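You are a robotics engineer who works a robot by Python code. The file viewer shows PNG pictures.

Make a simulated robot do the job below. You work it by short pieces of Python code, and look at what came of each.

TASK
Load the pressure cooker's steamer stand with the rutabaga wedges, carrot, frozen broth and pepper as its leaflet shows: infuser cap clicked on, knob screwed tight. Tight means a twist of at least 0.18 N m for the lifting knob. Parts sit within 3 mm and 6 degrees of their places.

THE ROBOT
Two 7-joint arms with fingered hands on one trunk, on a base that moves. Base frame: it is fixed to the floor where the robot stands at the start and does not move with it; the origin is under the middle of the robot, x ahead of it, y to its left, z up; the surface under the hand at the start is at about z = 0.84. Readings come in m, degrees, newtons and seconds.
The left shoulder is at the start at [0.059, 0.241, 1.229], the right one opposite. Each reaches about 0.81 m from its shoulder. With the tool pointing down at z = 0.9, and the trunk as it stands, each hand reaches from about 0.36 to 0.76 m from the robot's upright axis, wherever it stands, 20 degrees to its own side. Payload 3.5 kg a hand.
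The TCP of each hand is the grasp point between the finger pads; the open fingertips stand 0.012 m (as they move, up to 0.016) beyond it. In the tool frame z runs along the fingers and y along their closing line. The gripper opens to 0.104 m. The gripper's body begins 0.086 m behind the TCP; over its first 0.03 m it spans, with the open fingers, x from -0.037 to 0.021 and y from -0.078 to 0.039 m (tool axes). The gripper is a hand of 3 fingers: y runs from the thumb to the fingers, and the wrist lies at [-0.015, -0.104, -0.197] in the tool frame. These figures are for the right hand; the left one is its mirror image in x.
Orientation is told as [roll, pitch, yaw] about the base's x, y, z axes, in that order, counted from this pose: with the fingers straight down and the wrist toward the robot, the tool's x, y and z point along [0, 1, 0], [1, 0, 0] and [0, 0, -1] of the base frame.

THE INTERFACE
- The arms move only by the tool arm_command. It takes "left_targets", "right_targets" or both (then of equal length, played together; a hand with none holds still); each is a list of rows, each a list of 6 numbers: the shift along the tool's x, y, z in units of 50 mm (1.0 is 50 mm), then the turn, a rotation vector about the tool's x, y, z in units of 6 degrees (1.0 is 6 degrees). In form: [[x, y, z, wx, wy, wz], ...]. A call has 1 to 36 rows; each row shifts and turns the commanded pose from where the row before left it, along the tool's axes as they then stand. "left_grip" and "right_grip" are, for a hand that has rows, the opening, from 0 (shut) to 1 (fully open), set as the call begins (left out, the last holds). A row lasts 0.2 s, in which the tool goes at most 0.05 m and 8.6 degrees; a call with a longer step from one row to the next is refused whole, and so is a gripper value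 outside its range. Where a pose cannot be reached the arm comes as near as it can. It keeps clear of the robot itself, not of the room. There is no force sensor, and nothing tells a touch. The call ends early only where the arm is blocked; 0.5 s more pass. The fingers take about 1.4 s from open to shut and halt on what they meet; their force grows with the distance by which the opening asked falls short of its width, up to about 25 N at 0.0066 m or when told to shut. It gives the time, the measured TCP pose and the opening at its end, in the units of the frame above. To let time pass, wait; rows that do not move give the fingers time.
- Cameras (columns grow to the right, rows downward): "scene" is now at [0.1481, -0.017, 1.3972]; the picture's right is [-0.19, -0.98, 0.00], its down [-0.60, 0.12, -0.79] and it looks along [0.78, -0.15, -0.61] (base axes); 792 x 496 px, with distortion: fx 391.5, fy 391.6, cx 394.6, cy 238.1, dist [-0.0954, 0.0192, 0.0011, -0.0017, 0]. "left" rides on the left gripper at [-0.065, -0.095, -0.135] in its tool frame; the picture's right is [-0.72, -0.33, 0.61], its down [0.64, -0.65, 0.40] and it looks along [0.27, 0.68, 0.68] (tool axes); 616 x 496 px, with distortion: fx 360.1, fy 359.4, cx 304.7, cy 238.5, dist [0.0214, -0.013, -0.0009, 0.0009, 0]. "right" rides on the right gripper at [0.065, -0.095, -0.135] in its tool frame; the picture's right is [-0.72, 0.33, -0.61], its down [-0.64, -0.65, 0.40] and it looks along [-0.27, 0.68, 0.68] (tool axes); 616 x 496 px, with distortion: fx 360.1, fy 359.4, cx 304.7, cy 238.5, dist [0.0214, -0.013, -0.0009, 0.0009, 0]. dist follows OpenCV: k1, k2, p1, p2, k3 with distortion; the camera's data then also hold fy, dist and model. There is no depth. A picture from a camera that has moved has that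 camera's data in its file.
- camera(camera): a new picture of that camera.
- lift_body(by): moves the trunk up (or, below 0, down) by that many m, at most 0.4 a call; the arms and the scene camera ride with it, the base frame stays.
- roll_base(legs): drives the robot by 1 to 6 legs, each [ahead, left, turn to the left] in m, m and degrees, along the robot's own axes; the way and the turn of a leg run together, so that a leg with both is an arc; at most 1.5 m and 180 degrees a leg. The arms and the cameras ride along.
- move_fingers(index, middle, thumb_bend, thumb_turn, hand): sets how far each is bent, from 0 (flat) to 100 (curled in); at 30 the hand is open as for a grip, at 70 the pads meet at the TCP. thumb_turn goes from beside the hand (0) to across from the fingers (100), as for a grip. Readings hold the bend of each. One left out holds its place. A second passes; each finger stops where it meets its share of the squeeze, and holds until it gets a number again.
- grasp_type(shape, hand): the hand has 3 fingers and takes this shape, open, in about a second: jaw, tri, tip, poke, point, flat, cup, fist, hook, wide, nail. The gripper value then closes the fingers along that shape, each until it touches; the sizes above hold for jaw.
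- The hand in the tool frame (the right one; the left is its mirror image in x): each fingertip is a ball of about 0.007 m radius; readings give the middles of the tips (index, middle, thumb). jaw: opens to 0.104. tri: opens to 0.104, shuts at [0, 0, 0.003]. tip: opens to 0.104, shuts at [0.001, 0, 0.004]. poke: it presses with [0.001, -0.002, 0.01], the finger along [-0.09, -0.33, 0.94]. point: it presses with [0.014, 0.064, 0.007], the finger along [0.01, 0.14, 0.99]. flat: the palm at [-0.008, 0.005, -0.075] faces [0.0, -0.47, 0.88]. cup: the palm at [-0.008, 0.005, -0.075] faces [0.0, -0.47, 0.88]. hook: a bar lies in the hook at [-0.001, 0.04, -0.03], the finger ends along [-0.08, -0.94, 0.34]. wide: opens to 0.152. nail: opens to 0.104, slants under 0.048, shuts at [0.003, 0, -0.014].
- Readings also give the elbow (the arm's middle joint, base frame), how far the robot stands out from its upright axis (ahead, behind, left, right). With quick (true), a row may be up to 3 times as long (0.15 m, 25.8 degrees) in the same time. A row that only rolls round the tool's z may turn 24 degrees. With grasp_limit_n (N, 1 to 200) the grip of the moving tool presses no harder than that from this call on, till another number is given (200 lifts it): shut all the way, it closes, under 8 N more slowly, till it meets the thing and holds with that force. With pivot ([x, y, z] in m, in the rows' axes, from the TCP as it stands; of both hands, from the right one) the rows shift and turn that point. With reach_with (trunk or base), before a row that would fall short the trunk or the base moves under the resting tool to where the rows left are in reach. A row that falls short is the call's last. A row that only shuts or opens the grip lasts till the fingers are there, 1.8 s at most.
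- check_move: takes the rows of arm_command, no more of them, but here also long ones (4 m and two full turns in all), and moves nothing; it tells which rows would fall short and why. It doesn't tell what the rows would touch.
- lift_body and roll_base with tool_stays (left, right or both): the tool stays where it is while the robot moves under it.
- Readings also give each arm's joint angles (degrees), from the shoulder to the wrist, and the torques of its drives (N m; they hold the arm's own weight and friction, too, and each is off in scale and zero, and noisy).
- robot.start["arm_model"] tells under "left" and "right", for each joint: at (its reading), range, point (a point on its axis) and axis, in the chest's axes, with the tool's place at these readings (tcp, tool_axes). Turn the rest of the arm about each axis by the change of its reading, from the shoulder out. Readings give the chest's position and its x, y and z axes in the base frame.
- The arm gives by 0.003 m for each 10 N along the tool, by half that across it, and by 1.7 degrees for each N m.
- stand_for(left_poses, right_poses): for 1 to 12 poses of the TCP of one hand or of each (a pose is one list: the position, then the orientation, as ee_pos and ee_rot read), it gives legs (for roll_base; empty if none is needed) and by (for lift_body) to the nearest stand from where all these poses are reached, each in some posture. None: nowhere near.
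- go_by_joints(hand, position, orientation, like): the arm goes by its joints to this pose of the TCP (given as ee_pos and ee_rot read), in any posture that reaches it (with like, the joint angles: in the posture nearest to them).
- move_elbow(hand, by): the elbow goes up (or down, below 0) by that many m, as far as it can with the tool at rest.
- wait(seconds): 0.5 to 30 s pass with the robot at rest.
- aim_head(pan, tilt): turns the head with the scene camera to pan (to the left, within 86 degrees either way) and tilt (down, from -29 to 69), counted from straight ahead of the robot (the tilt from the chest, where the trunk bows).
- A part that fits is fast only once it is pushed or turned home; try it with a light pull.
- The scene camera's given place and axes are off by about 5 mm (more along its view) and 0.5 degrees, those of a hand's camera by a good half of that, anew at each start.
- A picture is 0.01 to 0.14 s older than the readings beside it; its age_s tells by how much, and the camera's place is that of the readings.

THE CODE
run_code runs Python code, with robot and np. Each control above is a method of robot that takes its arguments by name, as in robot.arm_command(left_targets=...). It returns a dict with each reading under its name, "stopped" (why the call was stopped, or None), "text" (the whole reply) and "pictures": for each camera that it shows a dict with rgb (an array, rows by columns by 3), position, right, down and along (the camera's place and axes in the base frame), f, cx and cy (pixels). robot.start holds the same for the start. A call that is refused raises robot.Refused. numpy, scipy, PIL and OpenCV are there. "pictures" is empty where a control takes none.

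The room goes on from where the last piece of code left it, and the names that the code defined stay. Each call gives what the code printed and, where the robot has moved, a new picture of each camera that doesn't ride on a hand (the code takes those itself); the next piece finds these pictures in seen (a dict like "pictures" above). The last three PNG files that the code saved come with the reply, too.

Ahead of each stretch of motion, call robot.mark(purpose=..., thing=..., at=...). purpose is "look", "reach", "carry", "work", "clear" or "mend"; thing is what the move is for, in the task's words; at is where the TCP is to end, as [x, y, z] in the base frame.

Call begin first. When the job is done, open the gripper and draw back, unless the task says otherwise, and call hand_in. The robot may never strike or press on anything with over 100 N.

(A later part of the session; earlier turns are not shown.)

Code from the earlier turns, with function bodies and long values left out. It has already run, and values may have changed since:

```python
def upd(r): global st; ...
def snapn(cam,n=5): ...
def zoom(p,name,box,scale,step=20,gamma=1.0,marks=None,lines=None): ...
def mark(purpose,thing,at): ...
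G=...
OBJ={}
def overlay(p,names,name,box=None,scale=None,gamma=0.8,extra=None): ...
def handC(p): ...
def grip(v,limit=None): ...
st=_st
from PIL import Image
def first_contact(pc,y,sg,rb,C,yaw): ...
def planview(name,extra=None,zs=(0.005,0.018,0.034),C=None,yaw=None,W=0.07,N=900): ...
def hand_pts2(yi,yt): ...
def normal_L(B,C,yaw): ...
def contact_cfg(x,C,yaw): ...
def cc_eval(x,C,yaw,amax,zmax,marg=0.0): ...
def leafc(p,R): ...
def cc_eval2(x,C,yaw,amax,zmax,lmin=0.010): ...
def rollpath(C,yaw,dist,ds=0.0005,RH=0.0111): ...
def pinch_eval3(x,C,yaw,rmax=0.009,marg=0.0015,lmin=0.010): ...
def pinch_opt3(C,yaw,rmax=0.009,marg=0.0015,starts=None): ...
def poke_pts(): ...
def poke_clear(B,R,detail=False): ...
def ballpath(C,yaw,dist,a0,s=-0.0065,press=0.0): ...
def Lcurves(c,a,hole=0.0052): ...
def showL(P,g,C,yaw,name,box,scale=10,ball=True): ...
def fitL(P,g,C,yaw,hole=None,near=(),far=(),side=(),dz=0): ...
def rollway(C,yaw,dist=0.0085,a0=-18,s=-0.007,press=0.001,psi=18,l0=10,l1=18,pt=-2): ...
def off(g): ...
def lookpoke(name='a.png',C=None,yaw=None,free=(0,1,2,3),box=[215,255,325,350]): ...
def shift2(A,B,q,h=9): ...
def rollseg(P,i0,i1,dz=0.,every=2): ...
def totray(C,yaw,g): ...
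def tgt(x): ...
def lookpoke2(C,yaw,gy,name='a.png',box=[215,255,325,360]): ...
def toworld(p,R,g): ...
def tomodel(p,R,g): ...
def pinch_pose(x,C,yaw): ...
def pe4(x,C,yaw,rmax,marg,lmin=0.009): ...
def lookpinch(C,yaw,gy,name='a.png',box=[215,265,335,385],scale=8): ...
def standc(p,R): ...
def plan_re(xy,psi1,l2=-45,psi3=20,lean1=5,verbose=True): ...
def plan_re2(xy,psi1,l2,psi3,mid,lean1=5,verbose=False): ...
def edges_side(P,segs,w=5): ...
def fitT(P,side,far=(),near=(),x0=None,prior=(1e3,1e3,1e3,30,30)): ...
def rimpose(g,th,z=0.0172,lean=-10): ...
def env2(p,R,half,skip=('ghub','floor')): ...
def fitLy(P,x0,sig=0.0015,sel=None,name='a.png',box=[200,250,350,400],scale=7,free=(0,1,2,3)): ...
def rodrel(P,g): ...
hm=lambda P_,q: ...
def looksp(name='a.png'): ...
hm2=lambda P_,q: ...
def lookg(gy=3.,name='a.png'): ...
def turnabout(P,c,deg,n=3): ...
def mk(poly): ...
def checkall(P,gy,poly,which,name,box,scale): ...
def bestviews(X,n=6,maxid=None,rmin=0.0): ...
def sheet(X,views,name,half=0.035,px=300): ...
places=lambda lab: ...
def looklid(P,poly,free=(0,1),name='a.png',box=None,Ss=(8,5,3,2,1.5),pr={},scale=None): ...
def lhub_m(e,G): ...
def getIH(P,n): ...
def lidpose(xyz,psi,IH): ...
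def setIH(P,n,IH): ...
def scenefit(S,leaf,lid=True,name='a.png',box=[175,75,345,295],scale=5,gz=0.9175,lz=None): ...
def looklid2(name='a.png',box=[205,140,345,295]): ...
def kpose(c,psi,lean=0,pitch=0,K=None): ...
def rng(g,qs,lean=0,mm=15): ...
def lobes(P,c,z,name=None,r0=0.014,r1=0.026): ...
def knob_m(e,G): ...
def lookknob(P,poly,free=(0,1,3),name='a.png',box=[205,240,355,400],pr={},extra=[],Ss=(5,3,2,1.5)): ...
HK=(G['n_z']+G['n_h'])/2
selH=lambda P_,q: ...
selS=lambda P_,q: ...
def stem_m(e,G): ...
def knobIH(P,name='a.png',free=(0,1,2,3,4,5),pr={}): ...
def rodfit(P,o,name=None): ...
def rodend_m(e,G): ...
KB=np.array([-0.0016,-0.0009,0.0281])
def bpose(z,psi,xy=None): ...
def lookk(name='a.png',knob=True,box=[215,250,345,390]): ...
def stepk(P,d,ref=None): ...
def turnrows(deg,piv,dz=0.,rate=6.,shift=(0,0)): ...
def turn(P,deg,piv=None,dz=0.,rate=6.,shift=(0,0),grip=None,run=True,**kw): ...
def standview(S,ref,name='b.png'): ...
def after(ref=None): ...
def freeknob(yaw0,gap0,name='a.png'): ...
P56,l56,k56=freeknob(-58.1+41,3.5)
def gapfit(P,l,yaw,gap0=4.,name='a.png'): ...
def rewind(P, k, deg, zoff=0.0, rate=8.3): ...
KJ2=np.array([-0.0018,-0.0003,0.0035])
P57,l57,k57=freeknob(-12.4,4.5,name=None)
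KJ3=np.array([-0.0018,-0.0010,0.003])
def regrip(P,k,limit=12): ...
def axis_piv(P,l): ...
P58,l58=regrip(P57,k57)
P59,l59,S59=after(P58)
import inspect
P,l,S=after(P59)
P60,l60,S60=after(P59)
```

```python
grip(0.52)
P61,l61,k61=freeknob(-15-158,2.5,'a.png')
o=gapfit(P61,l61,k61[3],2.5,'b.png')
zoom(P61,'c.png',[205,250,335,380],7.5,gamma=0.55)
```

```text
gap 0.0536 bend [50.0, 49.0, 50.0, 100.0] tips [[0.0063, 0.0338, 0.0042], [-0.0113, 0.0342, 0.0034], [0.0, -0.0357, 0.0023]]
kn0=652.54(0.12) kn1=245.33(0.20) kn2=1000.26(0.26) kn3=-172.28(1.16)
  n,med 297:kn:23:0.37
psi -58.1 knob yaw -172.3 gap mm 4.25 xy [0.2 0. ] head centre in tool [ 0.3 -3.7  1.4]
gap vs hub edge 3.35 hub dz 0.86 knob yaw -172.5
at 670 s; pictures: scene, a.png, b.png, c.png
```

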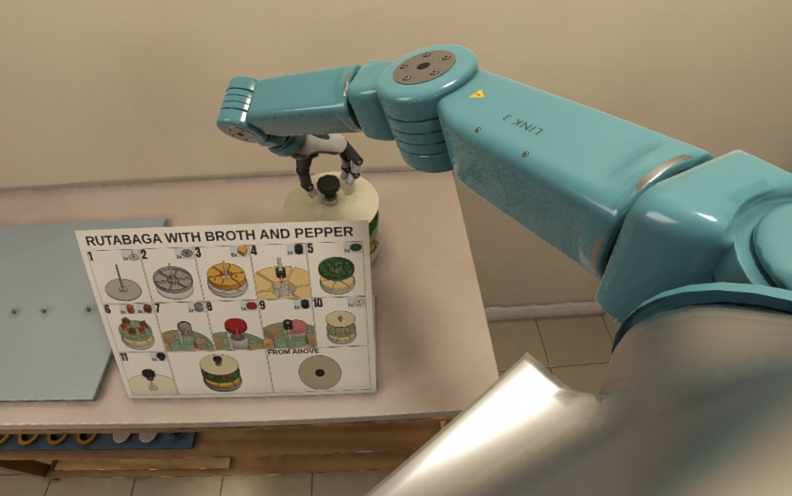

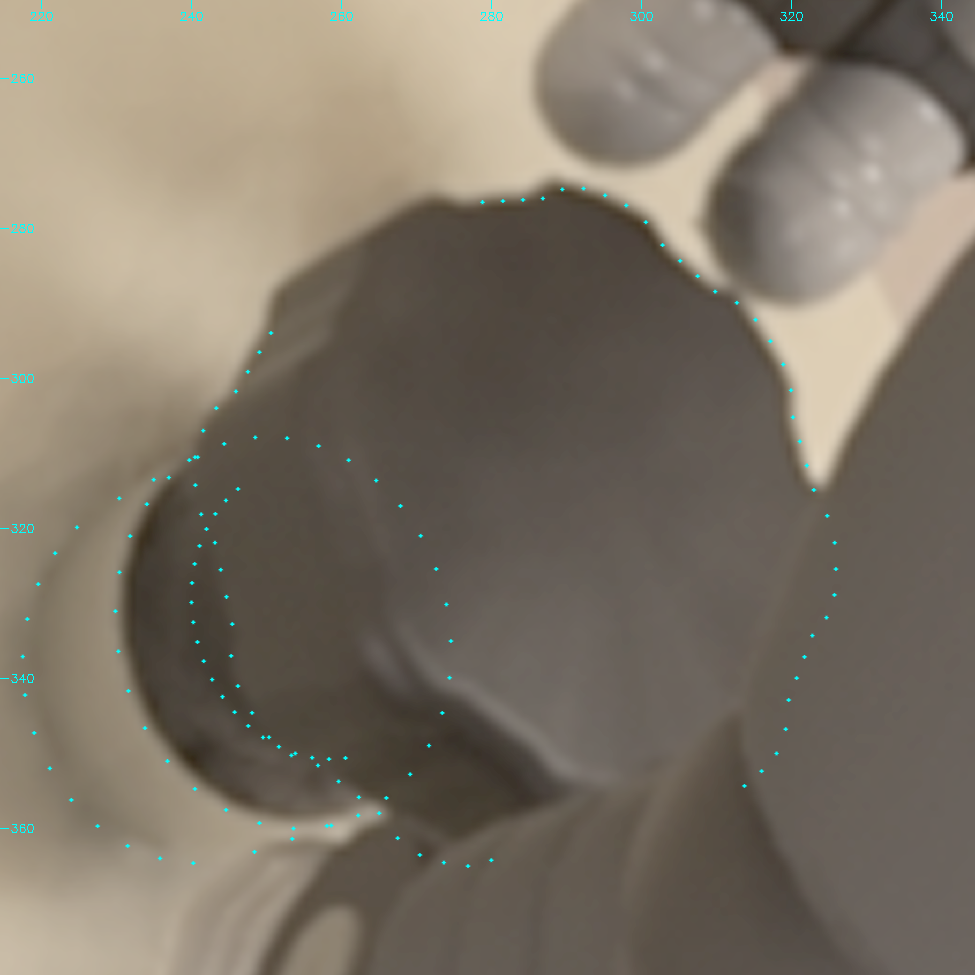

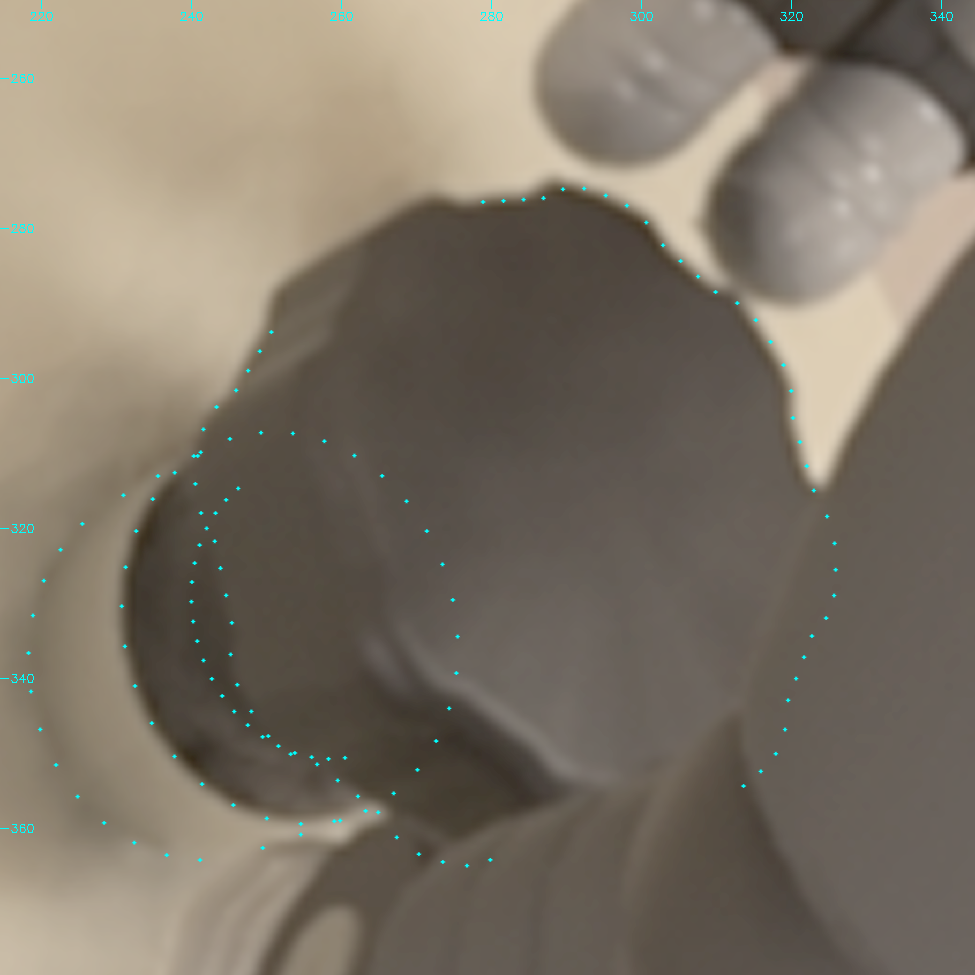

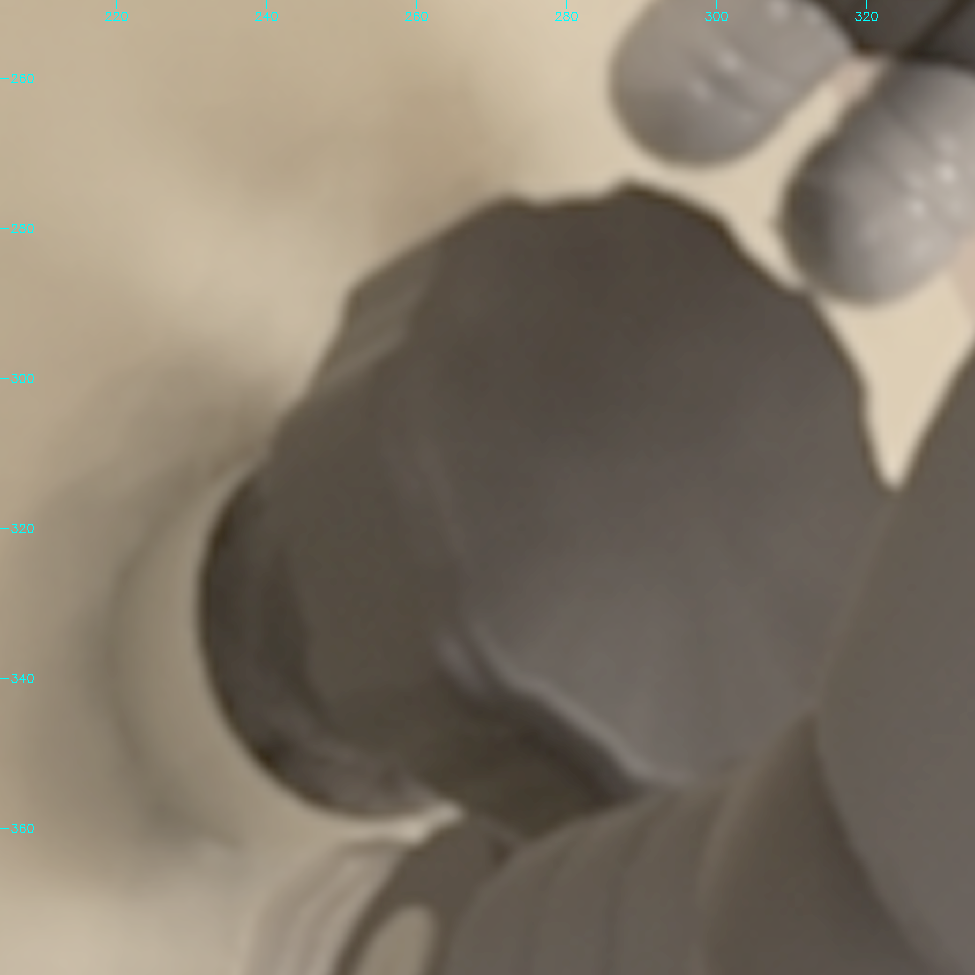

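```python
for n in range(48,62):
    v=globals().get('P%d'%n)
    if isinstance(v,dict):
        p,R=handC(v); print(n,p.round(4),'psi %.1f'%np.degrees(np.arctan2(R[1,1],R[0,1])), [k for k in v.keys()][:20] if n==61 else '')
print(G)
```

```text
48 [0.5134 0.7356 0.9109] psi -9.2 
49 [0.6503 0.2449 1.1985] psi 40.0 
50 [0.6535 0.249  1.0476] psi 102.1 
51 [0.6531 0.2455 1.0366] psi 102.1 
52 [0.6532 0.2457 1.0301] psi 102.0 
53 [0.6544 0.2455 1.0281] psi 102.0 
54 [0.656  0.2463 1.0287] psi 21.9 
55 [0.6542 0.2434 1.0271] psi -58.1 
56 [0.6547 0.2449 1.0246] psi -58.1 
57 [0.6523 0.2486 1.0301] psi 99.9 
58 [0.6538 0.2469 1.0291] psi 100.2 
59 [0.6552 0.2492 1.0285] psi 0.3 
60 [0.6565 0.2449 1.0285] psi -58.1 
61 [0.6543 0.242  1.0268] psi -58.1 ['position', 'right', 'down', 'along', 'f', 'cx', 'cy', 'fy', 'dist', 'model', 'age_s', 'rgb', 'st', 'cam', 'id', 'dp', 'mask', 'limg']
{'w_L': 0.05592251020400645, 'w_wi': 0.012856426422547996, 'w_wo': 0.03926946567040402, 'w_h': 0.028540558281699536, 'w_R': 0.082, 'c_a': 0.029113374904013705, 'c_h': 0.030496307775587737, 's_R': 0.08993744261362895, 's_h': 0.018582139934216813, 's_t': 0.002143635201084748, 'h_r': 0.011044551872295413, 'h_h': 0.038864359192778176, 'g_R': 0.08983846086021592, 'g_h': 0.022610161358600445, 'l_R': 0.0898876143700844, 'l_t': 0.001770259020404187, 'k_r': 0.01494433166051609, 'k_h': 0.030782885239553946, 'p_r': 0.010668472944877383, 'p_h': 0.020241484949399736, 'cap_r': 0.023136849552711013, 'cap_h': 0.010212003212818472, 'i_r': 0.0197, 'i_h': 0.0302, 'zm': 0.8514608119761887, 's_f': np.float64(0.0032054756655345946), 'd_t': 0.00145754525153283, 'd_h': 0.01546434143135207, 'h_i': 0.004409677874269851, 'h_c': 0.002, 'b_R': 0.08529023110837287, 'b_t': 0.010000582542707113, 'r_r': 0.003811364842072044, 'r_h':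 0.1692704841820665, 'b_c': 0.02051387680694478, 'b_h': 0.020605083053373864, 'r_t': 0.0028121795777241443, 'q_R': 0.02504382553249378, 'q_t': 0.002278009697910037, 'q_h': 0.012764743271359113, 'd_a': 0.0022503650730144797, 'n_r': 0.01988943296590926, 'n_z': 0.018603787148669827, 'n_h': 0.03146711416482107, 'p_i': 0.0052, 'gq_c': 0.055991754619958, 'gq_a': 0.035595967389960764, 'gq_h': 0.015976135811897198, 'gs_c': 0.056052201958855956, 'gs_r': 0.018868665269445934, 'gs_h': 0.016045192181428983, 'gl_c': 0.0558372959629838, 'gl_r': 0.023738726594320258, 'gl_h': 0.016131032983649794, 'gh_r': 0.011129524316875321, 'gh_h': 0.04008778776340581, 'gr_r': 0.08846973796829823, 'gr_h': 0.019540781220992516, 'c_r': 0.0016790650617344578, 'c_A': 0.029113374904013705, 'c_H': 0.030496307775587737, 'i_rr': 0.0187, 'pg_r': 0.0037, 'pg_h': 0.01, 'lh_r': 0.013869424357781573, 'lh_h': 0.01759976926251418, 'lh_z': 0.0037935793780249204, 'n_a': 0.00075, 'n_s': 0.010290241053330772, 'rd_h': 0.0155}
at 670 s; pictures: none, as the robot has not moved
```

```python
OBJ['ld']=list(l61)
o56=gapfit(P56,l56,k56[3],4.,None) if 'l56' in globals() and 'k56' in globals() else None
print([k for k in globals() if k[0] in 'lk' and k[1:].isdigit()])
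a=zoom(P56,None,[210,255,340,385],5,gamma=0.5); b=zoom(P61,None,[205,255,335,385],5,gamma=0.5)
Image.fromarray(np.hstack([a,b])).save('a.png')
S=snapn('scene',10)
a=zoom(S,None,[300,160,360,220],10,gamma=0.7); Image.fromarray(a).save('b.png')
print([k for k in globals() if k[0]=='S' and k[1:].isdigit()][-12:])
```

```text
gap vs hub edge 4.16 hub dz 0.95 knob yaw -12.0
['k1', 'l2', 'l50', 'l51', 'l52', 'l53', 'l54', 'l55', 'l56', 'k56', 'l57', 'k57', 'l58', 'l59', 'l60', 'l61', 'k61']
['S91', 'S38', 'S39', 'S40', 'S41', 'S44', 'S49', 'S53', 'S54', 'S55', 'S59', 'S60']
at 670 s; pictures: a.png, b.png
```

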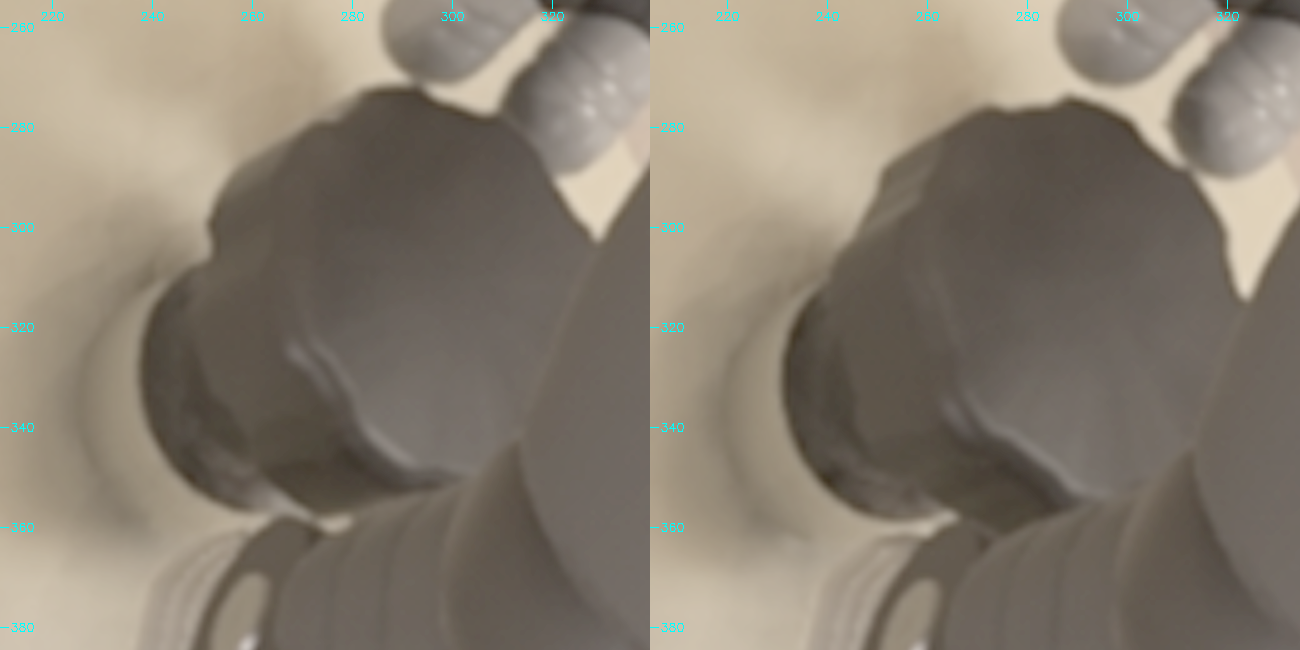

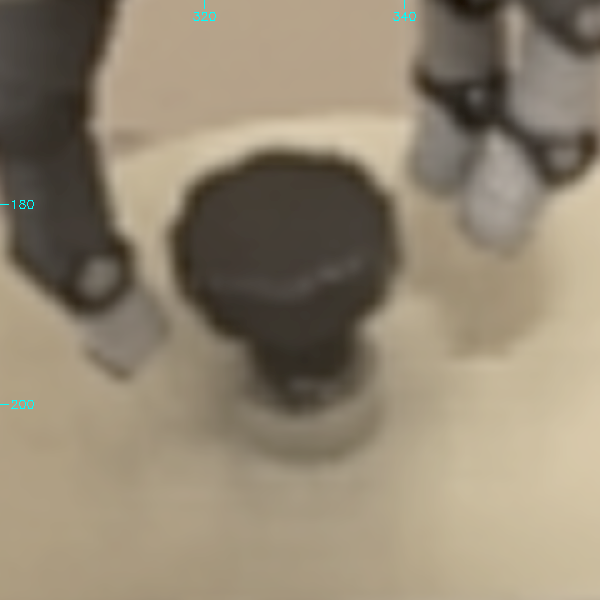

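```python
print('KJ2',KJ2,'KJ3',KJ3,'KB',KB,'HK',HK)
for n in (56,57,61):
    P=globals()['P%d'%n]; k=globals()['k%d'%n]; l=globals()['l%d'%n]; p,R=handC(P)
    print(n,'hand',(p*1000).round(1),'lid',(l[:3]*1000).round(1),'knob',(k[:3]*1000).round(1),round(k[3],1),'head in tool',(R.T@(k[:3]+[0,0,HK]-p)*1000).round(1),'z axis',R[:,2].round(4))
for n in (53,54,55,58,59,60):
    P=globals()['P%d'%n]; l=globals()['l%d'%n]; p,R=handC(P)
    print(n,'hand',(p*1000).round(1),'lid',(l[:3]*1000).round(1),'axis in tool',(R.T@(np.r_[l[:2],p[2]]-p)*1000).round(1),'z axis',R[:,2].round(4))
```

```text
KJ2 [-0.0018 -0.0003  0.0035] KJ3 [-0.0018 -0.001   0.003 ] KB [-0.0016 -0.0009  0.0281] HK 0.02503545065674545
56 hand [ 654.7  244.9 1024.6] lid [651.9 245.7 978.3] knob [ 651.9  245.7 1001. ] -12.4 head in tool [-1.9 -2.2 -1.4] z axis [-0.0055 -0.0121 -0.9999]
57 hand [ 652.3  248.6 1030.1] lid [655.  246.2 978.9] knob [ 655.1  246.1 1000.6] -15.2 head in tool [-2.3 -3.   4.4] z axis [ 0.0076  0.0159 -0.9998]
61 hand [ 654.3  242.  1026.8] lid [652.4 245.3 978.4] knob [ 652.5  245.3 1000.3] -172.3 head in tool [ 0.3 -3.7  1.4] z axis [ 0.0005 -0.0148 -0.9999]
53 hand [ 654.4  245.5 1028.1] lid [655.9 244.9 978. ] axis in tool [-1.3 -0.9  0. ] z axis [ 0.002   0.0029 -1.    ]
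54 hand [ 656.   246.3 1028.7] lid [654.8 244.2 978.8] axis in tool [-1.5 -1.9 -0. ] z axis [ 0.0079  0.0003 -1.    ]
55 hand [ 654.2  243.4 1027.1] lid [651.3 244.2 977.9] axis in tool [-2.  -2.3 -0. ] z axis [ 0.0039 -0.0131 -0.9999]
58 hand [ 653.8  246.9 1029.1] lid [656.  246.1 979.1] axis in tool [-2.  -1.1  0. ] z axis [ 0.0079  0.0055 -1.    ]
59 hand [ 655.2  249.2 1028.5] lid [653.7 246.5 978.1] axis in tool [-2.7 -1.4 -0. ] z axis [ 0.0129  0.0022 -0.9999]
60 hand [ 656.5  244.9 1028.5] lid [653.  245.5 978.2] axis in tool [-2.6 -2.3 -0. ] z axis [ 0.0062 -0.0123 -0.9999]
at 670 s; pictures: none, as the robot has not moved
```

```python
mark('reach','knob',[0.654,0.247,1.028])
kk=k61.copy(); kk[:2]+=[0.0008,-0.0008]
rewind(P61,kk,158,rate=7.6)
P62,l62,k62=freeknob(k61[3],3.5,'a.png')
o=gapfit(P62,l62,k62[3],3.5,None)
```

```text
sim q [ 79.  39. -93.  49. 126. -57. -71.] err 0.0000 margin 20 min|j6| 26 clear (np.float64(0.043), np.float64(0.189)) | every row is in reach
stopped None gap 0.0539 q [77.5, 38.7, -90.0, 47.7, 124.3, -57.6, -71.5] tau [12.24, 1.51, 4.24, 0.08, 0.54, -0.01, 0.02]
kn0=654.99(0.14) kn1=245.47(0.19) kn2=999.67(0.25) kn3=-170.42(1.05)
  n,med 299:kn:24:0.30
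psi 100.1 knob yaw -170.4 gap mm 3.32 xy [ 0.2 -0.1] head centre in tool [-1.3 -1.1  5.8]
gap vs hub edge 3.00 hub dz 0.26 knob yaw -169.8
at 675 s; pictures: scene, a.png
```

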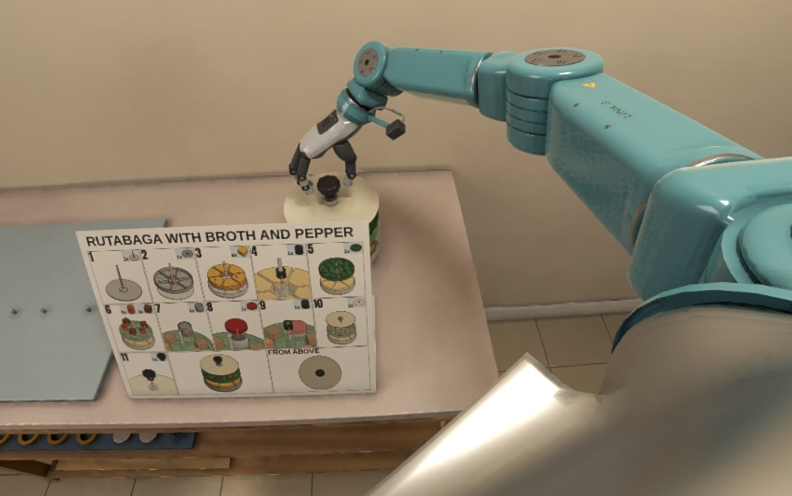

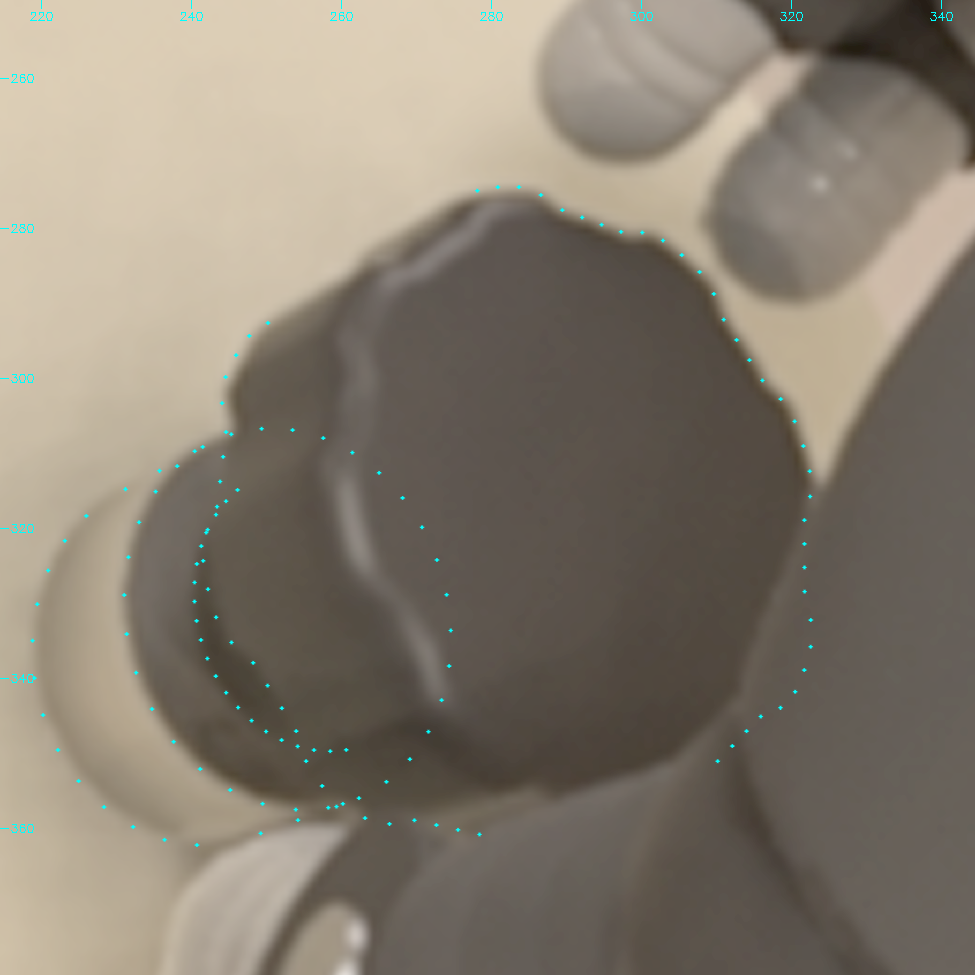

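```python
mark('work','knob',[0.654,0.245,1.027])
P63,l63=regrip(P62,k62,12)
print(axis_piv(P63,l63)*1000, st['right_joint torques'])
turn(P63,-100,piv=np.r_[KJ3[:2],0.028],dz=-0.0007,rate=6,shift=(-0.0012,0.0))
P64,l64,S64=after(P63)
print(axis_piv(P64,l64)*1000)
a=zoom(P63,None,[215,250,345,380],5,gamma=0.55); b=zoom(P64,None,[215,250,345,380],5,gamma=0.55); Image.fromarray(np.hstack([a,b])).save('a.png')
```

```text
gap 0.0349 [[0.0061, 0.0232, 0.0041], [-0.0107, 0.0239, 0.0039], [-0.0007, -0.0278, 0.0029]]
ld0=656.37(0.14) ld1=245.54(0.18) ld2=979.32(0.42) ld4=0.25(0.24) ld5=0.18(0.28)
  n,med 300:ld:32:0.13
psi 99.9 knob bottom (by hand) minus hub top [0.9 1.4 3.5]
[-0.2767 -2.083  27.9773] [12.35, 1.61, 4.17, 0.13, 0.36, 0.06, 0.02]
sim q [  89.   36. -112.   81.   50.  -66.   98.] err 0.0000 margin 28 min|j6| 26 clear (np.float64(0.043), np.float64(0.188)) | every row is in reach
stopped None gap 0.0352 q [90.7, 36.3, -114.2, 82.2, 50.4, -65.2, 98.2] tau [10.87, -0.79, 4.54, -0.57, -0.25, -0.05, 0.1]
ld0=652.62(0.18) ld1=243.26(0.11) ld2=978.49(0.28) ld4=0.11(0.26) ld5=-0.37(0.20)
  n,med 301:ld:33:0.12
psi 0.2 knob bottom (by hand) minus hub top [ 0.9 -0.5  2.9]
shift px [[-1.2000000476837158, -5.300000190734863], [-11.199999809265137, -21.100000381469727], [-0.8999999761581421, -0.5], [-8.399999618530273, -10.699999809265137], [-0.800000011920929, -2.200000047683716], [-0.8999999761581421, -1.7000000476837158]] [[0.0061, 0.0232, 0.0041], [-0.0113, 0.0239, 0.0028], [-0.0001, -0.0259, 0.0036]]
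[-1.1093 -1.9792 27.9847]
at 681 s; pictures: scene, b.png, a.png
```

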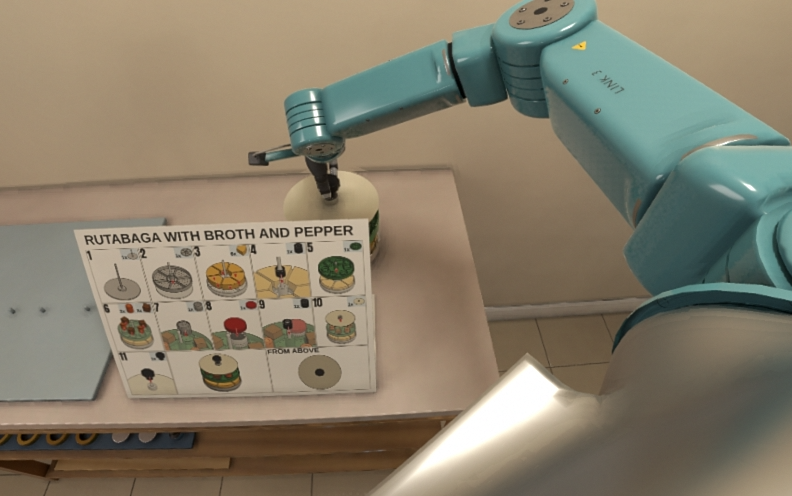

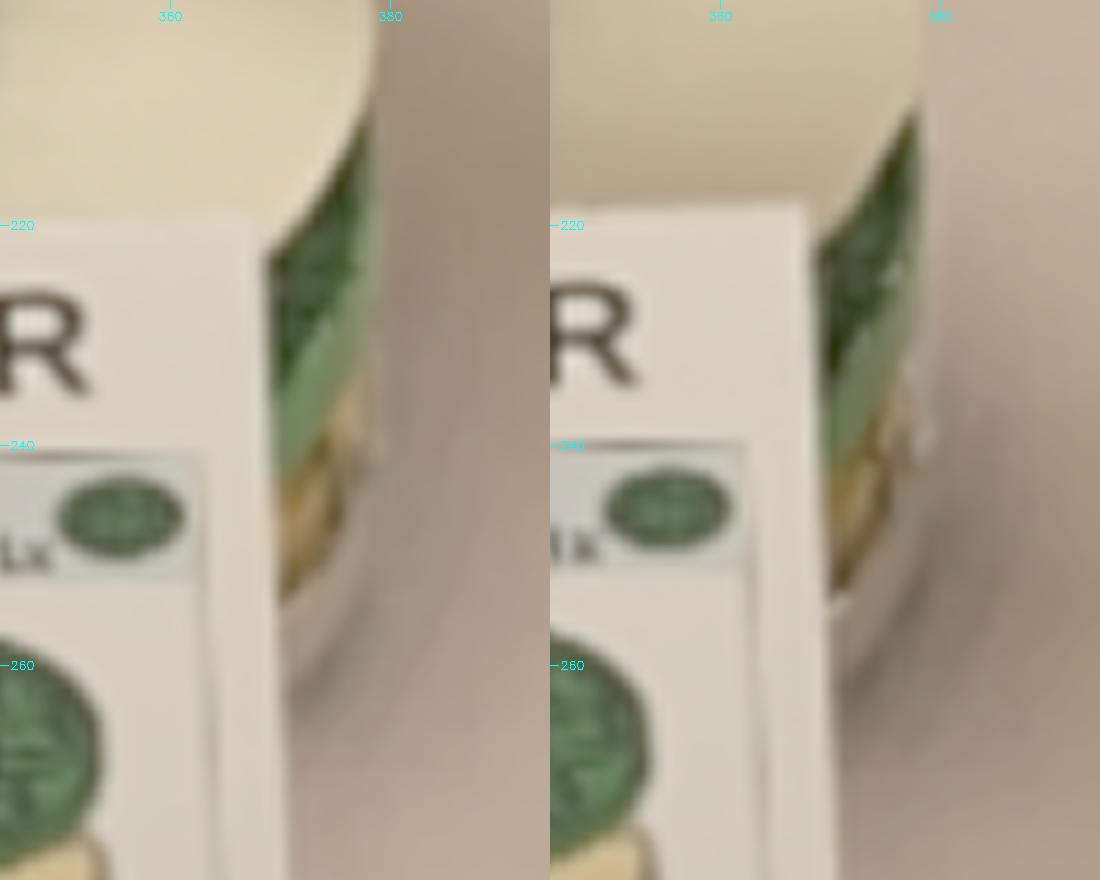

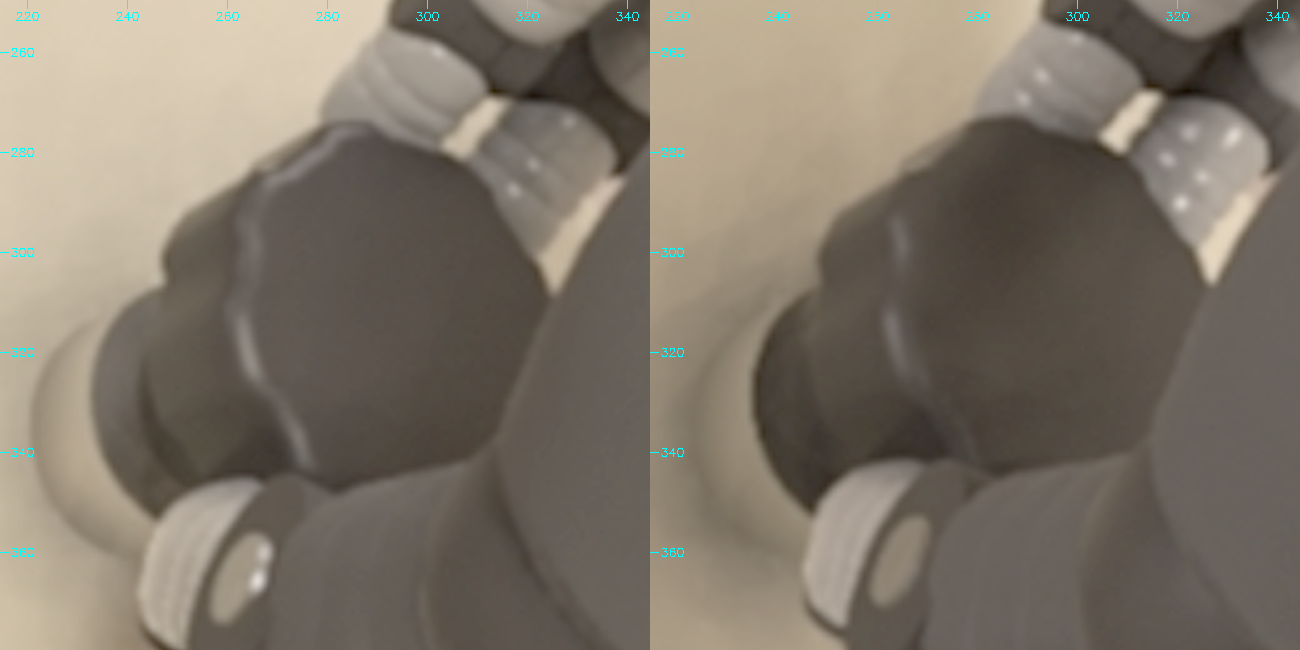

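```python
turn(P64,-58,piv=np.r_[KJ3[:2],0.028],dz=-0.0003,rate=6,shift=(-0.0003,0.0022))
P65,l65,S65=after(P64)
print(axis_piv(P65,l65)*1000, handC(P65)[0])
a=zoom(P64,None,[215,250,345,380],5,gamma=0.55); b=zoom(P65,None,[215,250,345,380],5,gamma=0.55); Image.fromarray(np.hstack([a,b])).save('a.png')
```

```text
sim q [  84.   14. -106.   43.   67.  -94.  126.] err 0.0000 margin 21 min|j6| 65 clear (np.float64(0.054), np.float64(0.187)) | every row is in reach
stopped None gap 0.0357 q [83.0, 12.3, -105.1, 39.6, 65.6, -93.7, 123.8] tau [13.59, -1.69, 3.28, -0.51, -0.31, 0.17, 0.08]
ld0=651.71(0.17) ld1=244.43(0.12) ld2=977.83(0.29) ld4=-0.21(0.26) ld5=-0.33(0.23)
  n,med 303:ld:32:0.11
psi -57.9 knob bottom (by hand) minus hub top [ 0.5 -0.5  2.7]
shift px [[112.19999694824219, 223.5], [3.200000047683716, -0.20000000298023224], [0.30000001192092896, 0.5], [0.800000011920929, -0.800000011920929], [0.4000000059604645, -2.799999952316284], [-0.10000000149011612, -0.10000000149011612]] [[0.0057, 0.0236, 0.0034], [-0.0108, 0.0237, 0.0027], [-0.0001, -0.0259, 0.0036]]
[-1.9264 -1.649  28.0069] [0.6541 0.2447 1.0262]
at 683 s; pictures: scene, b.png, a.png
```

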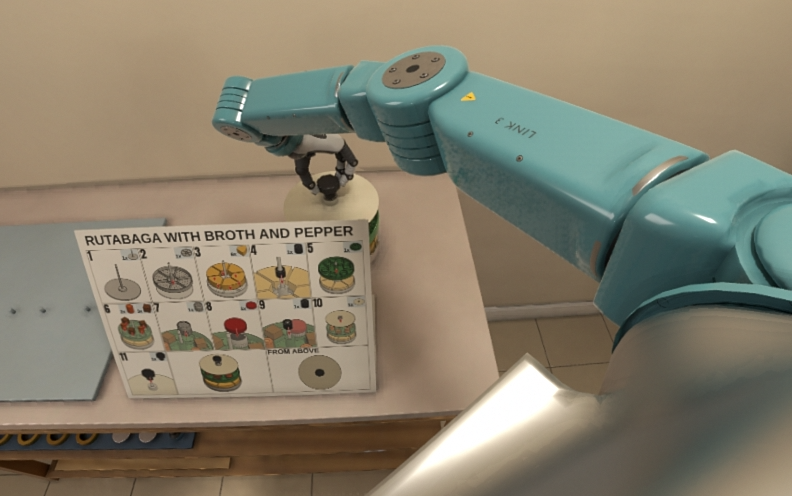

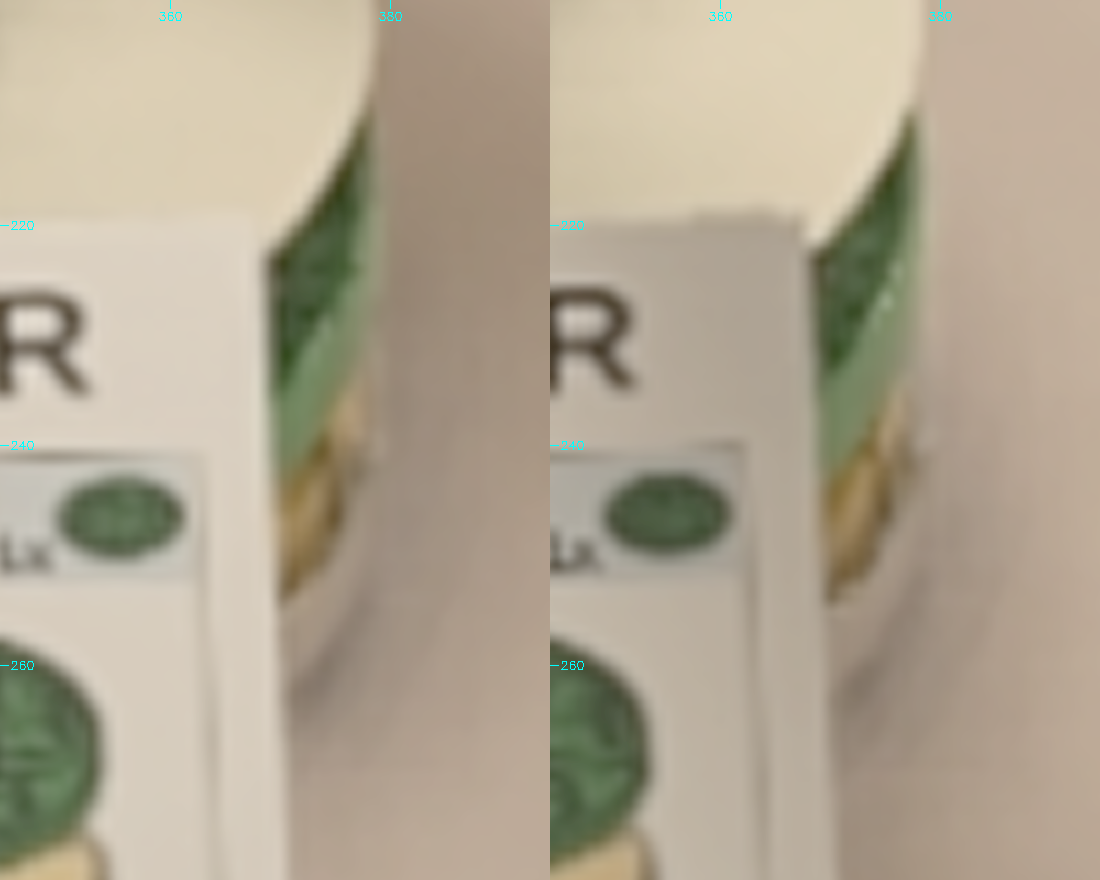

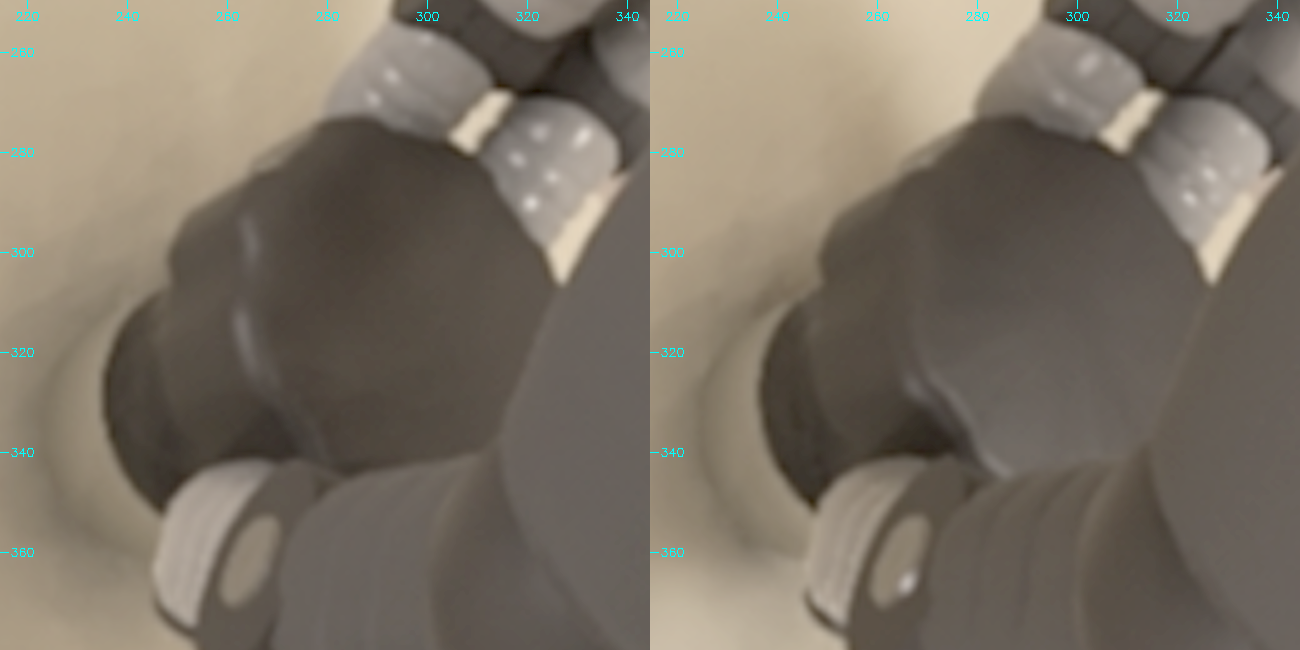

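```python
mark('reach','knob',[0.654,0.247,1.027])
grip(0.52)
P66,l66,k66=freeknob(k62[3]-158,2.8,'a.png')
o=gapfit(P66,l66,k66[3],2.5,None)
print(handC(P66)[0])
kk=k66.copy(); kk[:2]+=[0.0010,-0.0008]
rewind(P66,kk,158,zoff=-0.001,rate=7.6)
P67,l67,k67=freeknob(k66[3],2.5,'b.png')
o=gapfit(P67,l67,k67[3],2.2,None)
```

```text
gap 0.0535 bend [49.0, 49.0, 50.0, 100.0] tips [[0.0066, 0.0343, 0.0042], [-0.0111, 0.035, 0.0036], [0.0, -0.0346, 0.0029]]
kn0=652.57(0.15) kn1=245.28(0.20) kn2=1000.22(0.30) kn3=-324.39(1.20)
  n,med 305:kn:13:0.34
psi -57.8 knob yaw -324.4 gap mm 3.93 xy [0.1 0. ] head centre in tool [-2.8  0.7  1.2]
gap vs hub edge 2.90 hub dz 0.91 knob yaw -325.1
[0.6546 0.2474 1.0264]
sim q [ 79.  40. -94.  50. 128. -56. -72.] err 0.0000 margin 21 min|j6| 24 clear (np.float64(0.038), np.float64(0.196)) | every row is in reach
stopped None gap 0.0535 q [77.6, 39.1, -91.0, 48.2, 125.8, -56.5, -72.1] tau [12.54, 0.6, 3.75, -0.07, 0.41, -0.03, 0.13]
kn0=653.91(0.14) kn1=246.21(0.20) kn2=1000.60(0.26) kn3=-328.87(1.37)
  n,med 306:kn:20:0.42
psi 99.9 knob yaw -328.9 gap mm 3.18 xy [ 0.1 -0.1] head centre in tool [-1.5 -0.5  4. ]
gap vs hub edge 2.60 hub dz 0.53 knob yaw -330.0
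at 690 s; pictures: scene, a.png, b.png
```

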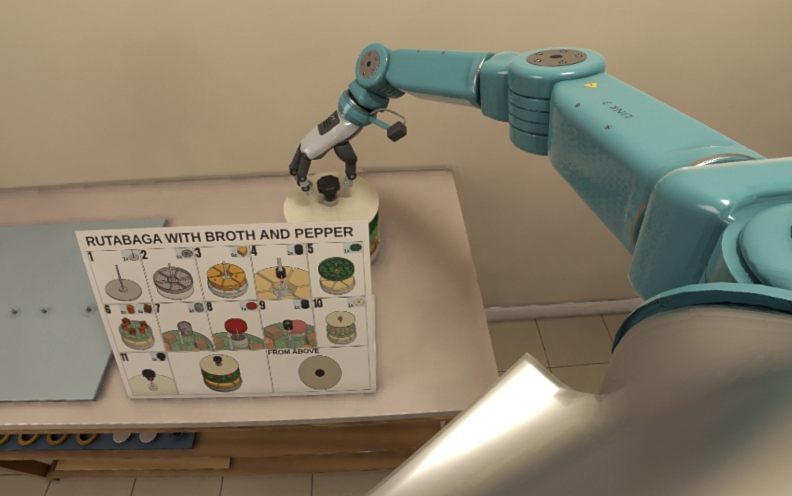

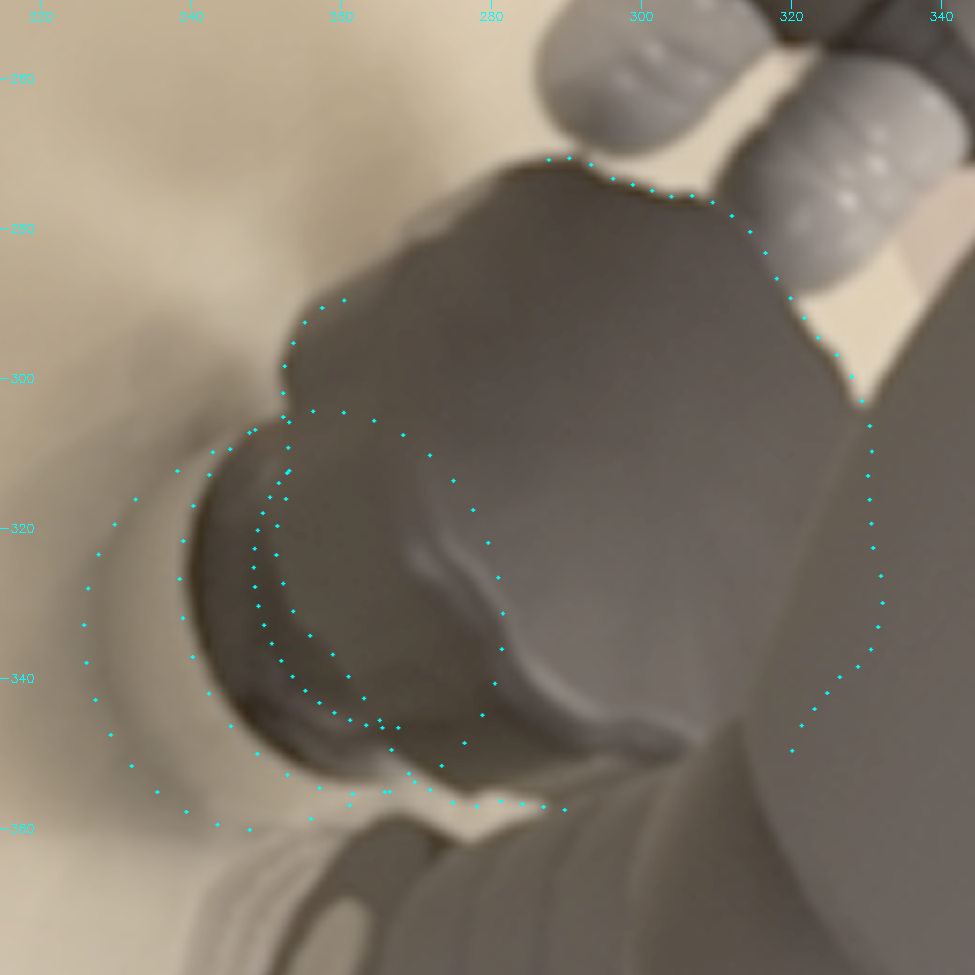

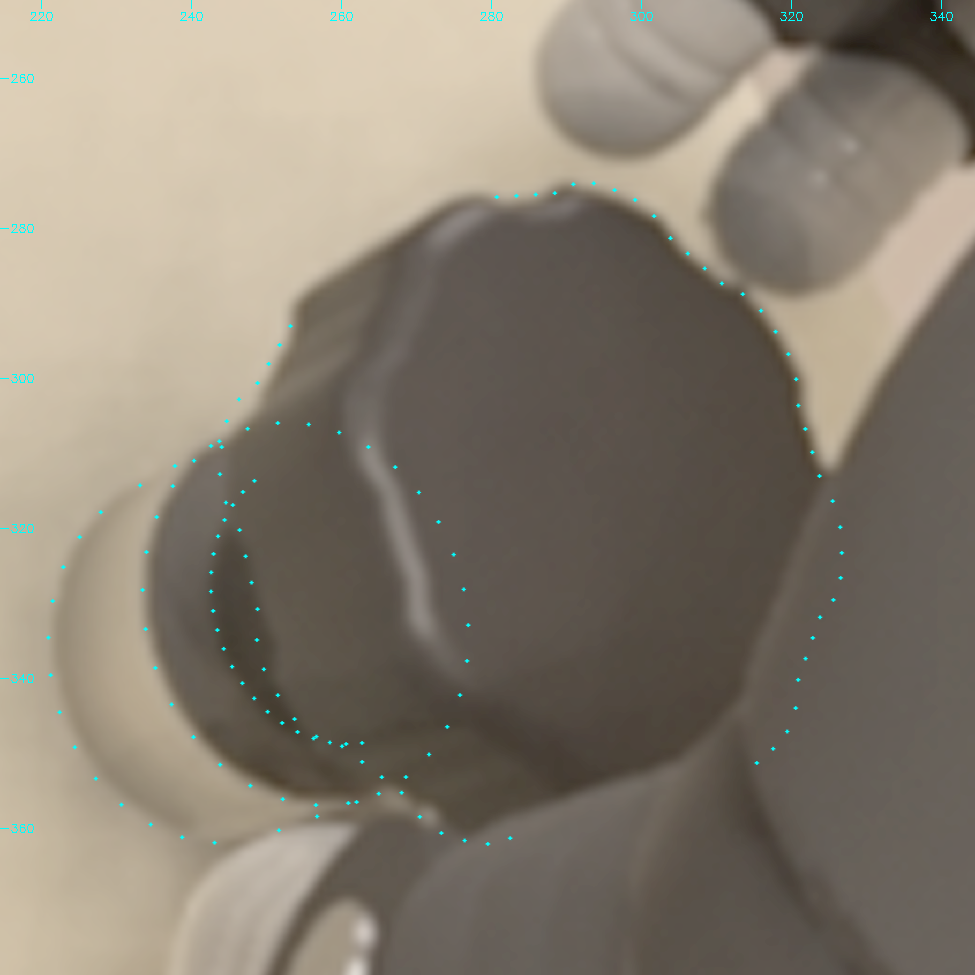

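```python
for P,l,k in ((P56,l56,k56),(P61,l61,k61),(P66,l66,k66),(P57,l57,k57),(P62,l62,k62),(P67,l67,k67)):
    gapfit(P,l,k[3],3.,None)
def hubpx(P,l,k):
    gapfit(P,l,k[3],3.,None); h=np.array(OBJ['hb']); return h
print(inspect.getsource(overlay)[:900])
a=zoom(P57,None,[210,255,340,385],5,gamma=0.5); b=zoom(P67,None,[210,255,340,385],5,gamma=0.5)
c=zoom(P56,None,[210,255,340,385],5,gamma=0.5); d=zoom(P66,None,[210,255,340,385],5,gamma=0.5)
Image.fromarray(np.vstack([np.hstack([a,b]),np.hstack([c,d])])).save('a.png')
```

```text
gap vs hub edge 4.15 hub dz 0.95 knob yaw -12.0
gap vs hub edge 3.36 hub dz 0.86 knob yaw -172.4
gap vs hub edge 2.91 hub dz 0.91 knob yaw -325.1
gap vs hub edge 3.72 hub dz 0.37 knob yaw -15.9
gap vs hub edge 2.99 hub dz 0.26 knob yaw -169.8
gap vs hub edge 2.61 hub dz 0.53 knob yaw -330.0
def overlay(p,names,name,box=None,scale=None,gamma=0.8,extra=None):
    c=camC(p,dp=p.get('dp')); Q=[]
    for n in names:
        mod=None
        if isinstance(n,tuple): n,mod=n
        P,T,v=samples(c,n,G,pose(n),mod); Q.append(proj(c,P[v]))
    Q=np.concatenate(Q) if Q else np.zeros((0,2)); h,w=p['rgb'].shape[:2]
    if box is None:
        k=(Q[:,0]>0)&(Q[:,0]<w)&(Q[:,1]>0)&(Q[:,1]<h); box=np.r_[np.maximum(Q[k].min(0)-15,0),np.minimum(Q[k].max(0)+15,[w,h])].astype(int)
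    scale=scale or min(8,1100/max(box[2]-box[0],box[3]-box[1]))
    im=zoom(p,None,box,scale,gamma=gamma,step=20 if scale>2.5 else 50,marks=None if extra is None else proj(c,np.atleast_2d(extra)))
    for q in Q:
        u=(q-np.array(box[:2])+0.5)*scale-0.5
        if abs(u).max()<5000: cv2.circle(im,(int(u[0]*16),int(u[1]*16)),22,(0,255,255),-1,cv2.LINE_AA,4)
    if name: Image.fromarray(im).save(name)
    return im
at 690 s; pictures: a.png
```

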